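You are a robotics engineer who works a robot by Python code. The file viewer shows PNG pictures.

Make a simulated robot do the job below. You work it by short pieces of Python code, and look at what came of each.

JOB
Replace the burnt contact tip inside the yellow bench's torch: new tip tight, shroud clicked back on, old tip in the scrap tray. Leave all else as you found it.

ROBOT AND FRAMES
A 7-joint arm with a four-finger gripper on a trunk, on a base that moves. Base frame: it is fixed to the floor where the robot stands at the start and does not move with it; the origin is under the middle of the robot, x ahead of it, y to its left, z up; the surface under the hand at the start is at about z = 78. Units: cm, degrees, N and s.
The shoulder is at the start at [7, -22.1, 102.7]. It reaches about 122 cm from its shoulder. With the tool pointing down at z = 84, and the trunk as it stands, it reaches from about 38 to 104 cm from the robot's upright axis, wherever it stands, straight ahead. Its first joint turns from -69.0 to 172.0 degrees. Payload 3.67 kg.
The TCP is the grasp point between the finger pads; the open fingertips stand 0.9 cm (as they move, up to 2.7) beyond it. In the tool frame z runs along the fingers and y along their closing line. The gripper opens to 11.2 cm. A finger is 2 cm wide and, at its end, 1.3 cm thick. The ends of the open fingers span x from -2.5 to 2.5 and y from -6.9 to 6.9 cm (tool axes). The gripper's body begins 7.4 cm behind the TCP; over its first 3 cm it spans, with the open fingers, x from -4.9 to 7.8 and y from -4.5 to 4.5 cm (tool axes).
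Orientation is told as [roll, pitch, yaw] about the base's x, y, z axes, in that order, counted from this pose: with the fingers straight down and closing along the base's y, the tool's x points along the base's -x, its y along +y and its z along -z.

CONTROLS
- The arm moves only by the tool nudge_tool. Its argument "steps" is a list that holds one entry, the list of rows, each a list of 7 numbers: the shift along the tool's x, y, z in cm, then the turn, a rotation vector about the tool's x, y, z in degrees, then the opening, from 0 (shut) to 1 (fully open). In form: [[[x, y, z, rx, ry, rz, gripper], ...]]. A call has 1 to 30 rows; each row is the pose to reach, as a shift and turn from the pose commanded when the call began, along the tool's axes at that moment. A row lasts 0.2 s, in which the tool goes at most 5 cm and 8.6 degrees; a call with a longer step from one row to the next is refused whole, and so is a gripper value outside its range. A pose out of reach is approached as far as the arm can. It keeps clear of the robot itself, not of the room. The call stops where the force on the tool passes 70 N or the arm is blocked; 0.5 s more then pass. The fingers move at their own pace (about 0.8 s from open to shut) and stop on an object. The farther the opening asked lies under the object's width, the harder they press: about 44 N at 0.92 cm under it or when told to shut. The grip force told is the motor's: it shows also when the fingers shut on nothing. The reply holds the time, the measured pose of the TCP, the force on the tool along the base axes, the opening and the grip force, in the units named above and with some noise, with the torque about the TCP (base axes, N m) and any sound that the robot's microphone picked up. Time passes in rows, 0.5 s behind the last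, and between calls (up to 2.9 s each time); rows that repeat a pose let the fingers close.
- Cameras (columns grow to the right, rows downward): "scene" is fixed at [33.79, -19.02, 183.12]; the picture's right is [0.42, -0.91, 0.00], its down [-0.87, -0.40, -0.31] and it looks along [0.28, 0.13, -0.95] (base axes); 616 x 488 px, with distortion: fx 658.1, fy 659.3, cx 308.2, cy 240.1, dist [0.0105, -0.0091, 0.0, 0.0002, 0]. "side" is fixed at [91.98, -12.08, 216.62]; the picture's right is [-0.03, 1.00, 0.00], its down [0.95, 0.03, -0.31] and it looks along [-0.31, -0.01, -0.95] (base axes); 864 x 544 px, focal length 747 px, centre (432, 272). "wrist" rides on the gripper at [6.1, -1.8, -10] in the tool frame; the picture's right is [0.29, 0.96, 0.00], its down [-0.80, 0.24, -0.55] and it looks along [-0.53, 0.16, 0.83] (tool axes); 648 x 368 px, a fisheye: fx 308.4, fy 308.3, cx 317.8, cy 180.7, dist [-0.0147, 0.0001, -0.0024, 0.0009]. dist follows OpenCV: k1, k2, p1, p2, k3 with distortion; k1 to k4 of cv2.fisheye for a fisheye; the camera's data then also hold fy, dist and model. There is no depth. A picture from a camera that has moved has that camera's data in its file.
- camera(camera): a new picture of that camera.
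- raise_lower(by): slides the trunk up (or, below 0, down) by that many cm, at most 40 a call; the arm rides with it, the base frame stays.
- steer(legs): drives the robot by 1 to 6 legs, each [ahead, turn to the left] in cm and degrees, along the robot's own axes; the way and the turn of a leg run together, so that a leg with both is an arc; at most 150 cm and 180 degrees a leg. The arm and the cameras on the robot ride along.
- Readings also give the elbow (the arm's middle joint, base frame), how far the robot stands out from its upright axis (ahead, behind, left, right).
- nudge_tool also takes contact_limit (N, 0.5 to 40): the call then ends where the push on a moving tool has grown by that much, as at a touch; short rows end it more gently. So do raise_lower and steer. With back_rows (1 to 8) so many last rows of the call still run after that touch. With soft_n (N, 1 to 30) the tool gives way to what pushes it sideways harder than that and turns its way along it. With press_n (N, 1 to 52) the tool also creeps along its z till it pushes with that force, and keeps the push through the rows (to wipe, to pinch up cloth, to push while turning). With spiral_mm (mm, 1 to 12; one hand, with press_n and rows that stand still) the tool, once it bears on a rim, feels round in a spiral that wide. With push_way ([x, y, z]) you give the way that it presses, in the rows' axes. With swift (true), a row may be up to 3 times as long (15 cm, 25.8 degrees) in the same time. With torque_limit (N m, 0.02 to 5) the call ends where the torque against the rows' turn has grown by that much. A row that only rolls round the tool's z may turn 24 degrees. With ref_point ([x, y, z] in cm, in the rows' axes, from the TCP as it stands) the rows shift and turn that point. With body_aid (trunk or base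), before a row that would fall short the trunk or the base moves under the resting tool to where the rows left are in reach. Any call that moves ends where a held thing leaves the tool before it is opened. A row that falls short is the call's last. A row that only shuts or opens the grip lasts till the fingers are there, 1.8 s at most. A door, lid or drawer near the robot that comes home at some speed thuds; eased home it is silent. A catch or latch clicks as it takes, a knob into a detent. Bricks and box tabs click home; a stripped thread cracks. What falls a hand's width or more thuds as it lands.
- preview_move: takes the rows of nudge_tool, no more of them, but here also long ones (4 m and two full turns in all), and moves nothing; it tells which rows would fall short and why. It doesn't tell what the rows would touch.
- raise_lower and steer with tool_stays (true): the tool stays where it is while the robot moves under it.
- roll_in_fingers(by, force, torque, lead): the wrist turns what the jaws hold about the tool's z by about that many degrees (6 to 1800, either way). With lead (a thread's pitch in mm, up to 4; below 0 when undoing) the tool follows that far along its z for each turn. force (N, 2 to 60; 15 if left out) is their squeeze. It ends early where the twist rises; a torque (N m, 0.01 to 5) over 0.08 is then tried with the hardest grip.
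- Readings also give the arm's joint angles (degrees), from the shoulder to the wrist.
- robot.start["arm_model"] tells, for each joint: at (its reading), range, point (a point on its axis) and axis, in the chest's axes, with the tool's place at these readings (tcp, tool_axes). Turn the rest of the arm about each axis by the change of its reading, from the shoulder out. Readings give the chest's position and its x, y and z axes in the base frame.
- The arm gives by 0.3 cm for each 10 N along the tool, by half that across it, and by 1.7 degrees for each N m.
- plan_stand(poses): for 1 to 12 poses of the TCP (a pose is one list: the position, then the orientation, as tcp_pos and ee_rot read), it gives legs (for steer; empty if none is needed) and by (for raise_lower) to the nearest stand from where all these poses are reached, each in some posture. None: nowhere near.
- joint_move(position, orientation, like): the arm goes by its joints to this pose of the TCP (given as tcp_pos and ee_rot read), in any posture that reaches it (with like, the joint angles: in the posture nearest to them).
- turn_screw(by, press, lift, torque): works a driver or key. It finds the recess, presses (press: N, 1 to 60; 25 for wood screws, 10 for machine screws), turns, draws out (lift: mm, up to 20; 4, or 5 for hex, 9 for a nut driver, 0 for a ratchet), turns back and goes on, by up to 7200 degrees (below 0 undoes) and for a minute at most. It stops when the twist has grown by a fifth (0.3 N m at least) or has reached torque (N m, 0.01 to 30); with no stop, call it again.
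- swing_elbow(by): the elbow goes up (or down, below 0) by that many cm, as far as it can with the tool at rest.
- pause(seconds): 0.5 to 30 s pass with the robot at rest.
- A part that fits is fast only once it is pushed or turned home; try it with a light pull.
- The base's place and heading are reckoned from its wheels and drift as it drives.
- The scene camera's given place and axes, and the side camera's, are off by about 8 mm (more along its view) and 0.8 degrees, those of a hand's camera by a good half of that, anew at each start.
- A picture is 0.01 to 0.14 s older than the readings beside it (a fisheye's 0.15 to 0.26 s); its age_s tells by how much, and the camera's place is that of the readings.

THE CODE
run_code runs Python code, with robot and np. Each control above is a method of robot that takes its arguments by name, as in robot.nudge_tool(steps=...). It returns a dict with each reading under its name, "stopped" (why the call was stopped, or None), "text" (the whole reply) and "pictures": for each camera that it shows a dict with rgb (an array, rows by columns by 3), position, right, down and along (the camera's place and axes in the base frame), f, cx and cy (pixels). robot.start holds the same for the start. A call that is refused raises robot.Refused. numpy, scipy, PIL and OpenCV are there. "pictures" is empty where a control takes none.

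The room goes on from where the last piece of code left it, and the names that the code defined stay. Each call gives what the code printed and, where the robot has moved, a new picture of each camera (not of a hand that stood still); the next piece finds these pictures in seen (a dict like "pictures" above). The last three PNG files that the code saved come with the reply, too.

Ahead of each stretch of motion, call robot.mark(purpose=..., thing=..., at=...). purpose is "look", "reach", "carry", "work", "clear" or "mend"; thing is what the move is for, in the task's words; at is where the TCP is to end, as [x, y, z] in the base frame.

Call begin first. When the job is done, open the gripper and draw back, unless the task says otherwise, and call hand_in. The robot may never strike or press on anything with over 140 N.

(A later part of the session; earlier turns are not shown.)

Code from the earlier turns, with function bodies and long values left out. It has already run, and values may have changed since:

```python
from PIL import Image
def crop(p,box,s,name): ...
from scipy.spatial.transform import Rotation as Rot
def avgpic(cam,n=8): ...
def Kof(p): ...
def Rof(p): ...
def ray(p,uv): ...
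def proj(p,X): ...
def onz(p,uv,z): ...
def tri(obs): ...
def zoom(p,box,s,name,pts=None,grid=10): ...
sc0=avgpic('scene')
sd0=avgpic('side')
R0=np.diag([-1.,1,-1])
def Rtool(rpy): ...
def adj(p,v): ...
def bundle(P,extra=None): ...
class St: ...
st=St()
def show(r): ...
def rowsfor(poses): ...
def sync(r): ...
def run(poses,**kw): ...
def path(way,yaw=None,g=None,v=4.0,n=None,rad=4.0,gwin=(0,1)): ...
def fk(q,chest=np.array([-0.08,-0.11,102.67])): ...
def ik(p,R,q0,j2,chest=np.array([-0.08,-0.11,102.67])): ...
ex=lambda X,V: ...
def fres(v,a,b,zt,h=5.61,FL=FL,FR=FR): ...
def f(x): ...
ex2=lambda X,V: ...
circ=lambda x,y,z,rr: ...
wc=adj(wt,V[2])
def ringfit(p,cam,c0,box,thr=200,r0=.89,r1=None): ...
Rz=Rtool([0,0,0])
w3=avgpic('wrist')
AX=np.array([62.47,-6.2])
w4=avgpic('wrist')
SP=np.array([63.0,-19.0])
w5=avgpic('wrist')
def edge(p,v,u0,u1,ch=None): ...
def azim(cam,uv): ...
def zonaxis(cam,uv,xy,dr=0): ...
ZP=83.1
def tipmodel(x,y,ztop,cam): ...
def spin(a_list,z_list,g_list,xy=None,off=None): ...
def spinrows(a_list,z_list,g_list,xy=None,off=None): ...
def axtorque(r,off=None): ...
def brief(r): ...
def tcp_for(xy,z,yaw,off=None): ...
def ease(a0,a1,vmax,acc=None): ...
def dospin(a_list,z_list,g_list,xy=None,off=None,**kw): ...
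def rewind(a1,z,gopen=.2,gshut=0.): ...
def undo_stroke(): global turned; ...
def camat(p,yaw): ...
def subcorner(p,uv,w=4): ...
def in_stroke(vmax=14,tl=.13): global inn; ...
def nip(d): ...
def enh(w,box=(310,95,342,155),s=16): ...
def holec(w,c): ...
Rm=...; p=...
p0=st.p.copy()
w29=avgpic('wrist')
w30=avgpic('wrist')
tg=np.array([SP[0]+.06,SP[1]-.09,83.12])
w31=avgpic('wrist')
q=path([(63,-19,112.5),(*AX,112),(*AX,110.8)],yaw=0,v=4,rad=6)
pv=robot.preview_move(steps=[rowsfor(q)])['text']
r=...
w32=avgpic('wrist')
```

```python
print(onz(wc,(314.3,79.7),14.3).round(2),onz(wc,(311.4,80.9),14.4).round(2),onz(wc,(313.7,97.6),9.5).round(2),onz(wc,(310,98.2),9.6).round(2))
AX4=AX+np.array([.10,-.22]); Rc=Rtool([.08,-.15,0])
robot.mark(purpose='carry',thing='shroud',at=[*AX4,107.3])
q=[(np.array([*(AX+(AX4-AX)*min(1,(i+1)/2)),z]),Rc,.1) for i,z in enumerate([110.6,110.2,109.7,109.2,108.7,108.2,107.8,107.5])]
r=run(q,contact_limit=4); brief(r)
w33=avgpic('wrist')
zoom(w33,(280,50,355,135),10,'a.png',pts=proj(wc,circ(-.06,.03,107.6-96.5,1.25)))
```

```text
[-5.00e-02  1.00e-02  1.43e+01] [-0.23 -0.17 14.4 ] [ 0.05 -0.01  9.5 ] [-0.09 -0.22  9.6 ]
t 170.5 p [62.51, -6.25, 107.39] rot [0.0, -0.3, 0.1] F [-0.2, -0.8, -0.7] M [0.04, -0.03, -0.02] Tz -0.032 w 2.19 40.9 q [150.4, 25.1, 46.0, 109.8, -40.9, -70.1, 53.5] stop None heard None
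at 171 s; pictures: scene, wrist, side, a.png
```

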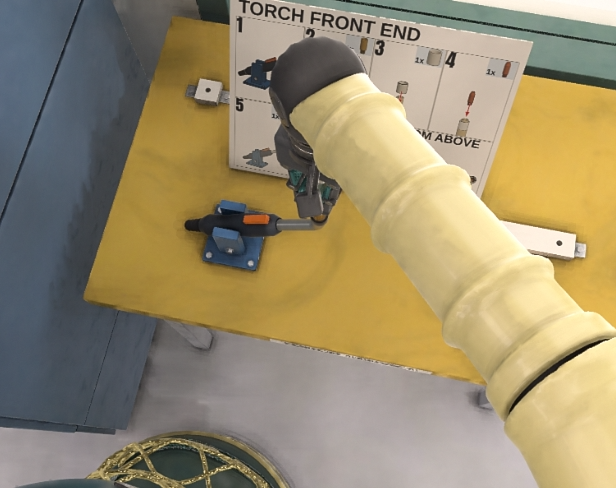

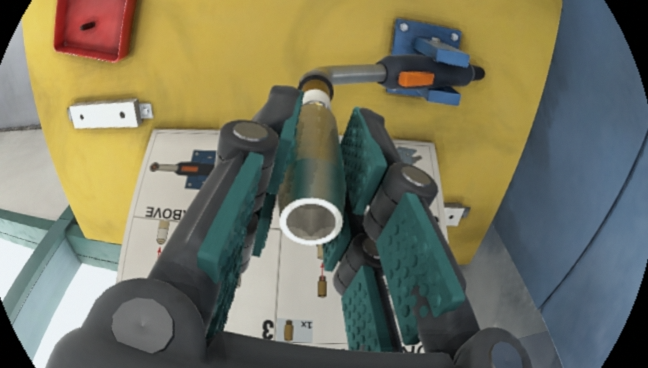

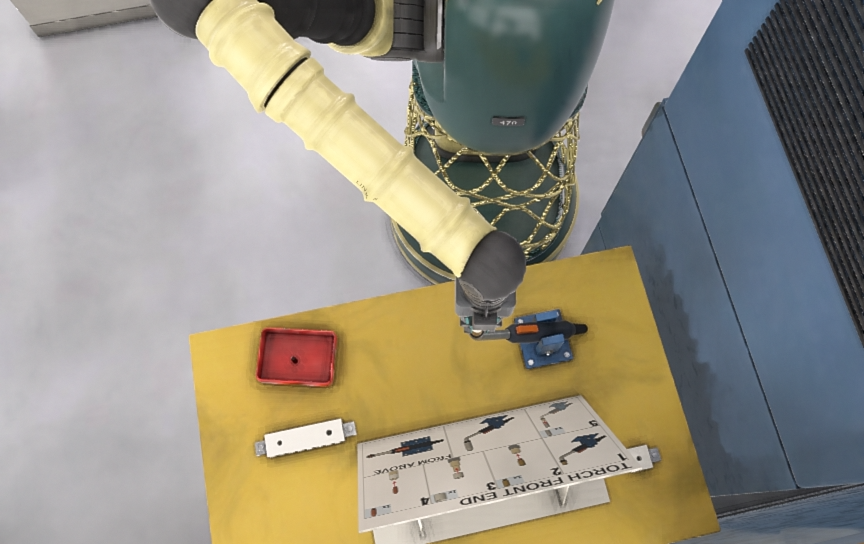

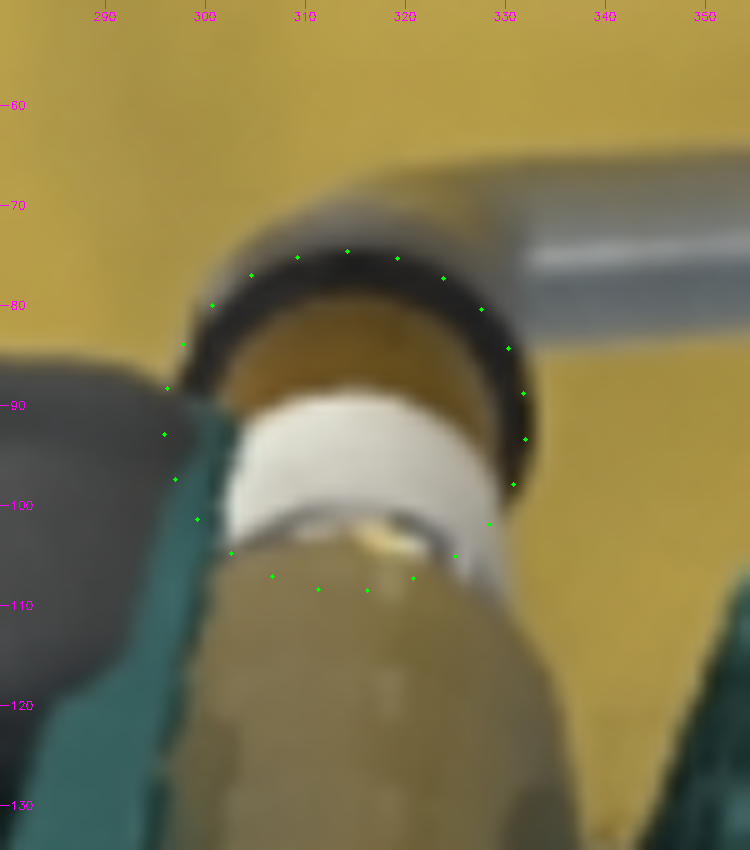

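```python
AX4=AX4+np.array([-.03,.06]); Rc=Rtool([.05,-.05,0])
robot.mark(purpose='work',thing='shroud',at=[*AX4,101.9])
zs=[107.3,107,106.7,106.4,106.1,105.8,105.4,105,104.6,104.2,103.9,103.6,103.3,103,102.8,102.6,102.4,102.2,102.0]
r=run([(np.array([*AX4,z]),Rc,.1) for z in zs],contact_limit=6); print(r['text'])
w34=avgpic('wrist'); print(ringfit(w34,wc,[0,0,-2],(270,192,348,252)))
Image.fromarray(np.hstack([zoom(w,(270,80,355,255),6,None) for w in (w3,w34)])).save('a.png')
```

```text
time_s: 174.8
tcp_pos: [62.41, -6.3, 101.97]
ee_rot: [0.0, -0.2, 0.1]
contact_force: [0.1, 0.7, -0.7]
moment: [0.01, 0.04, 0.0]
grip_width: 2.19
gripper_force: 41.0
joint angles: [147.6, 24.7, 44.4, 112.9, -44.1, -64.9, 55.6]
elbow: [34.86, -41.55, 142.02]
joints allow a turn about the tool's z of: [160.0, -250.0]
trunk travel left (down, up): [-47.4, 36.6]
robot x, y, heading: [0.12, 0.06, -0.1]
stands out: [68.7, 28.0, 30.0, 50.8]
chest position: [0.01, -0.05, 102.67]
chest axes: [[1.0, 0.0, -0.0001], [0.0, 1.0, 0.0003], [0.0001, -0.0003, 1.0]]
(array([-0.066,  0.045, -2.192]), 620, array([-0.1 ,  0.09]))
at 175 s; pictures: scene, wrist, side, a.png
```

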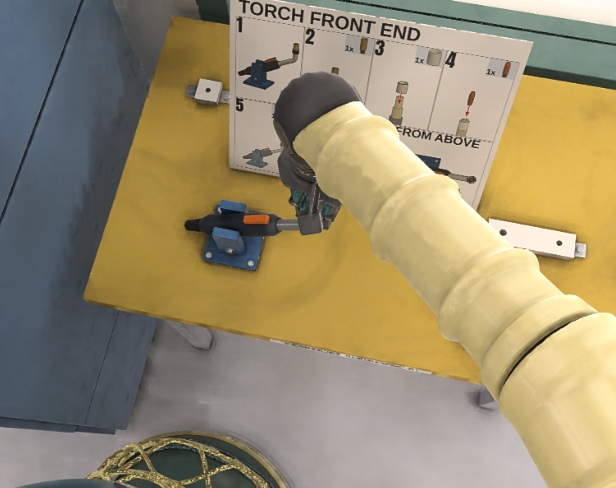

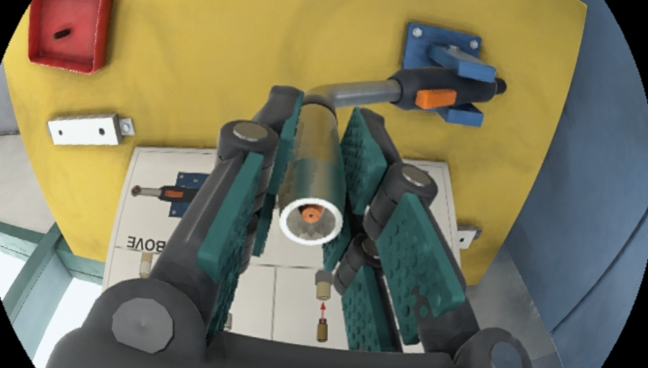

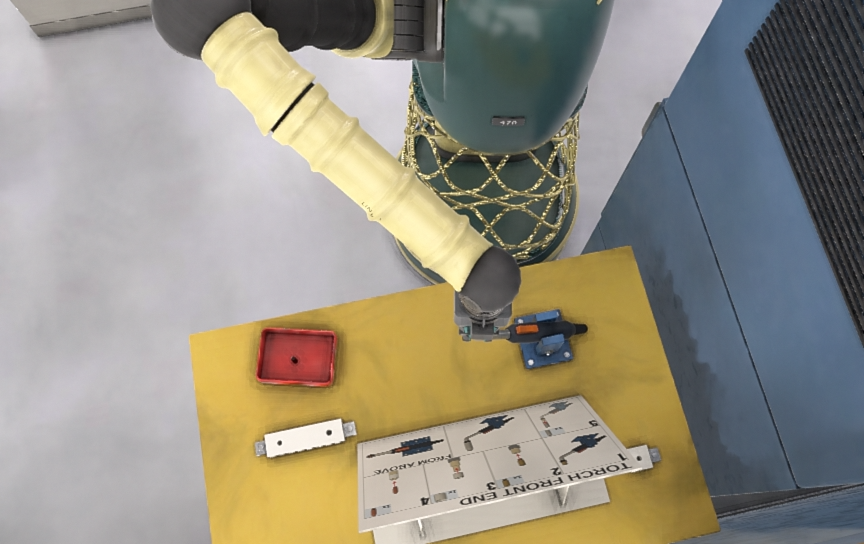

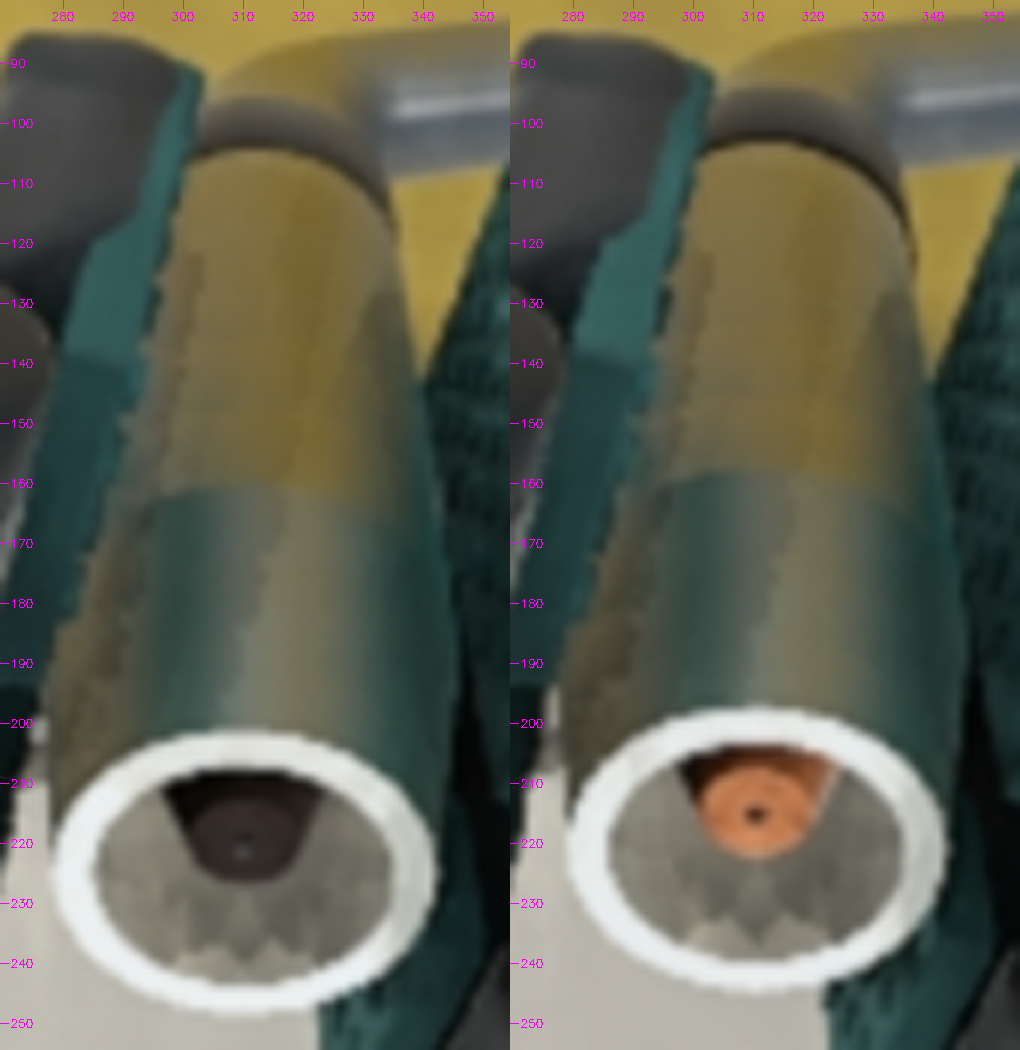

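```python
robot.mark(purpose='work',thing='shroud',at=[*AX4,101.8])
zs=np.arange(101.88,101.0,-.12)
r=run([(np.array([*AX4,z]),Rc,.1) for z in zs],contact_limit=25); print(r['text'])
w35=avgpic('wrist'); print(ringfit(w35,wc,[0,0,-2],(270,192,348,252)))
Image.fromarray(np.hstack([zoom(w,(270,80,355,255),6,None) for w in (w3,w35)])).save('a.png')
```

```text
time_s: 176.6
tcp_pos: [62.4, -6.26, 101.93]
ee_rot: [0.1, -0.3, 0.1]
contact_force: [1.0, -1.5, 22.4]
moment: [-0.03, 0.13, -0.01]
grip_width: 2.19
gripper_force: 41.0
joint angles: [147.6, 24.6, 44.2, 112.8, -44.0, -64.7, 55.5]
elbow: [35.11, -41.54, 142.17]
joints allow a turn about the tool's z of: [170.0, -250.0]
trunk travel left (down, up): [-47.4, 36.6]
robot x, y, heading: [0.12, 0.06, -0.1]
stands out: [68.7, 28.0, 30.0, 50.7]
chest position: [-0.05, 0.04, 102.73]
chest axes: [[1.0, -0.0001, 0.0009], [0.0001, 1.0, 0.0003], [-0.0009, -0.0003, 1.0]]
heard: snap
(array([-0.075,  0.028, -2.207]), 611, array([-0.1 ,  0.09]))
at 177 s; pictures: scene, wrist, side, a.png
```

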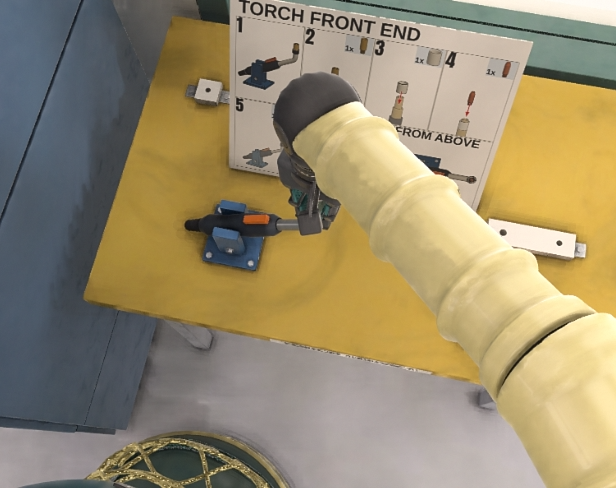

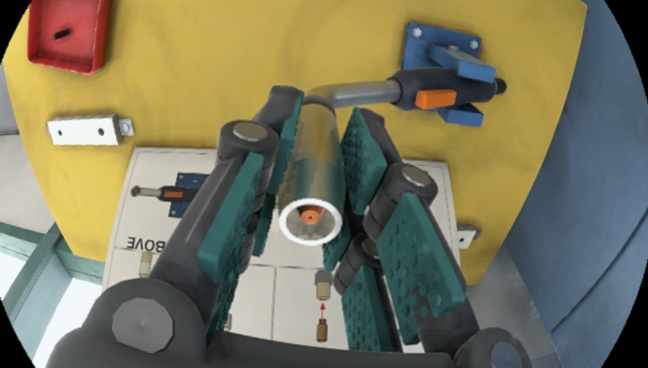

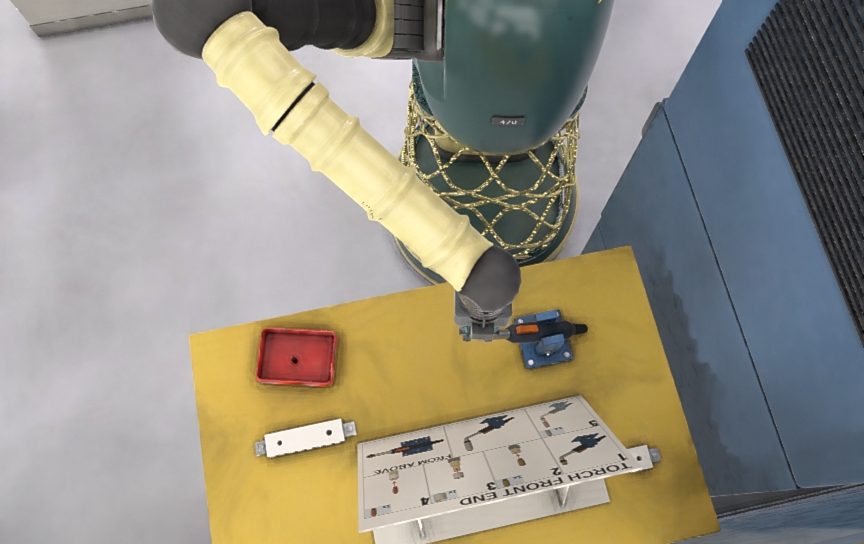

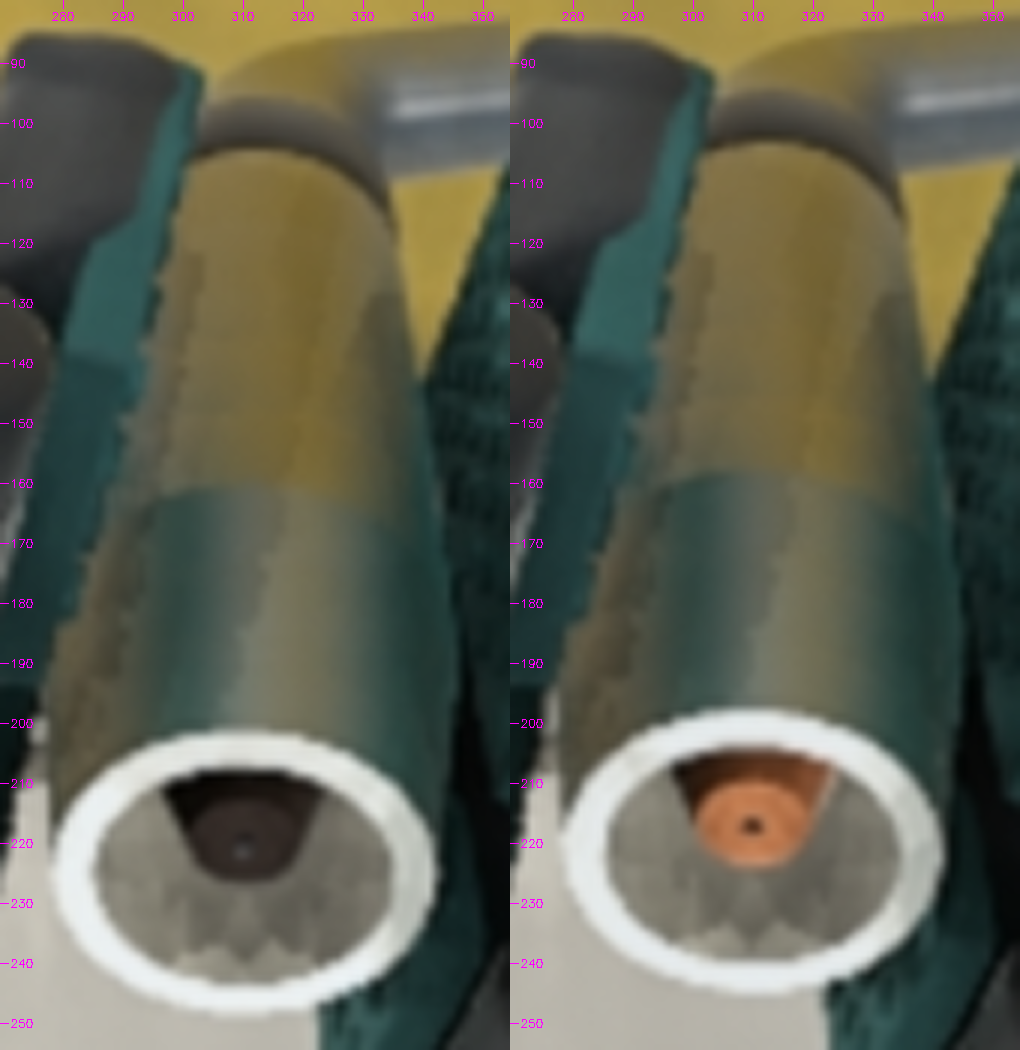

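```python
robot.mark(purpose='clear',thing='shroud',at=[63,-28,114])
pA=np.array([*AX4,101.85])
pre=[(pA,Rc,.1),(pA,Rc,.4),(pA,Rc,.45)]
keep=(st.p.copy(),st.R.copy(),st.g); st.p,st.R,st.g=pA,Rc,.45
q=path([(*AX4,113),(63,-28,114)],g=1.0,v=4,rad=5,gwin=(.15,.9)); st.p,st.R,st.g=keep
q=pre+q
pv=robot.preview_move(steps=[rowsfor(q)])['text']; print(len(q),pv)
if 'every row' in pv:
    r=run(q); print(r['text'])
scF=avgpic('scene'); sdF=avgpic('side'); wF=avgpic('wrist')
Image.fromarray(np.hstack([zoom(w,(295,175,345,240),10,None) for w in (sc0,scF)])).save('a.png')
Image.fromarray(np.hstack([zoom(w,(240,295,680,480),1.5 if False else 2,None,grid=0) for w in (sd0,sdF)])).save('b.png')
```

```text
15 every row is in reach
time_s: 180.2
tcp_pos: [62.98, -27.9, 114.08]
ee_rot: [0.2, -0.1, 0.2]
contact_force: [-0.4, -0.9, 0.8]
moment: [0.04, -0.02, 0.0]
grip_width: 11.21
gripper_force: 0.1
joint angles: [158.6, 43.2, 38.2, 106.9, -46.9, -84.5, 39.1]
elbow: [23.8, -56.17, 138.11]
joints allow a turn about the tool's z of: [150.0, -220.0]
trunk travel left (down, up): [-47.4, 36.6]
robot x, y, heading: [0.12, 0.06, -0.1]
stands out: [68.6, 28.0, 30.0, 66.1]
chest position: [0.06, -0.04, 102.63]
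chest axes: [[1.0, 0.0, 0.0], [0.0, 1.0, 0.0004], [0.0, -0.0004, 1.0]]
at 180 s; pictures: scene, wrist, side, a.png, b.png
```

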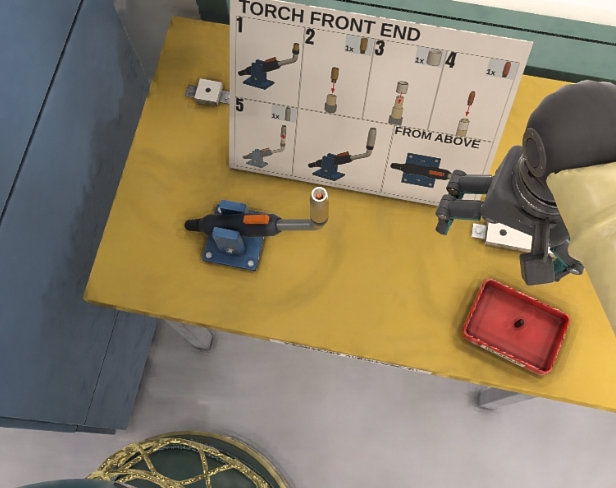

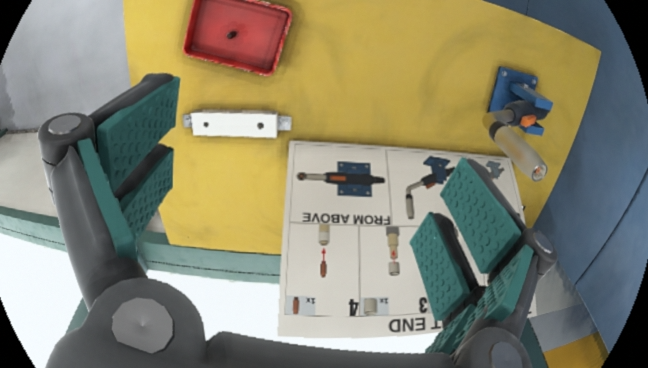

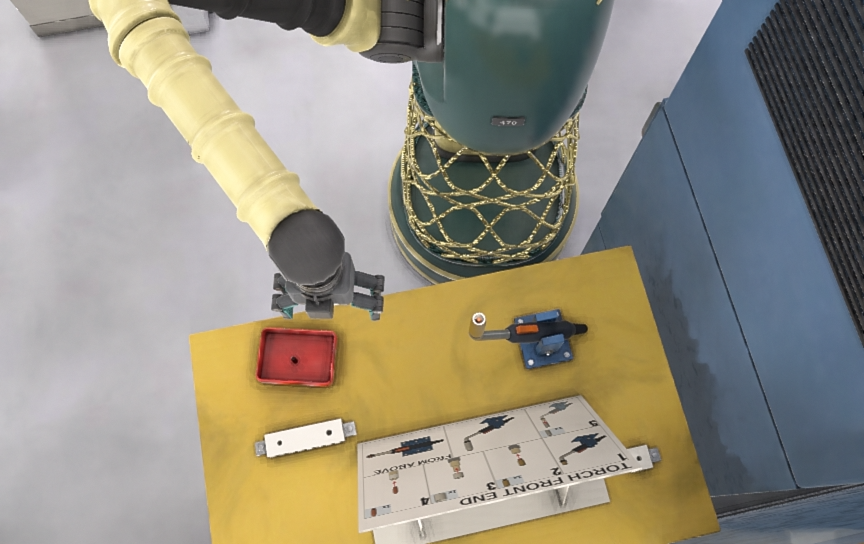

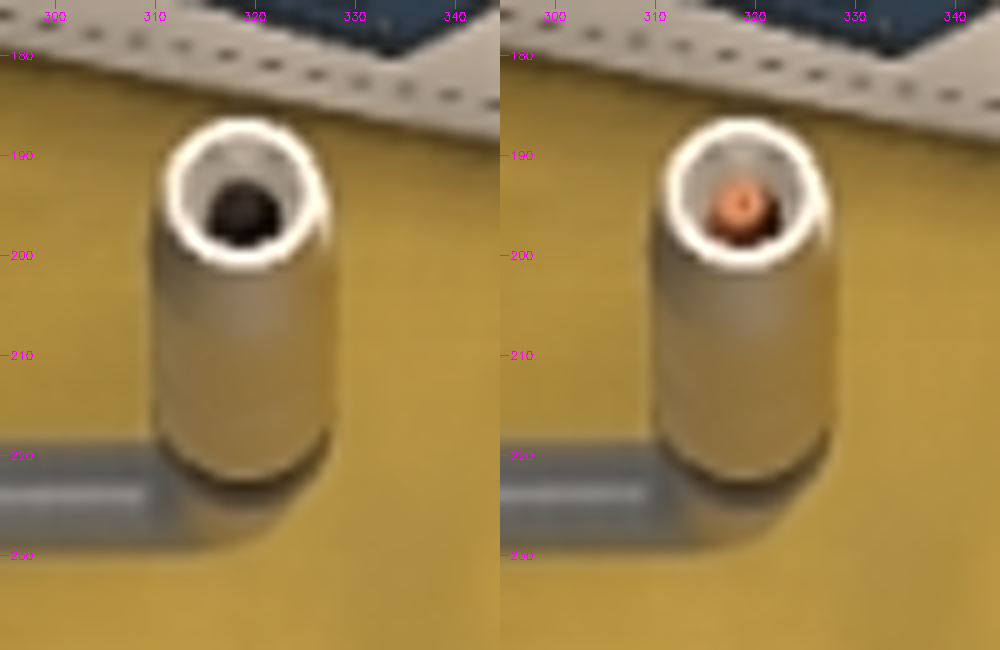

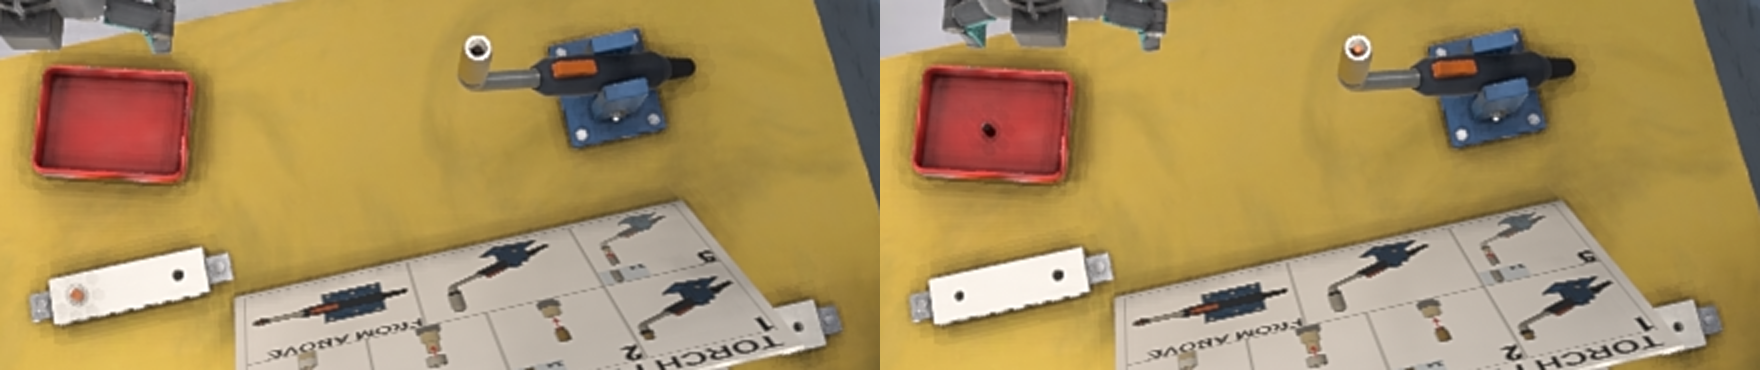

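Request:
hand_in()

```text
Handed in.
```

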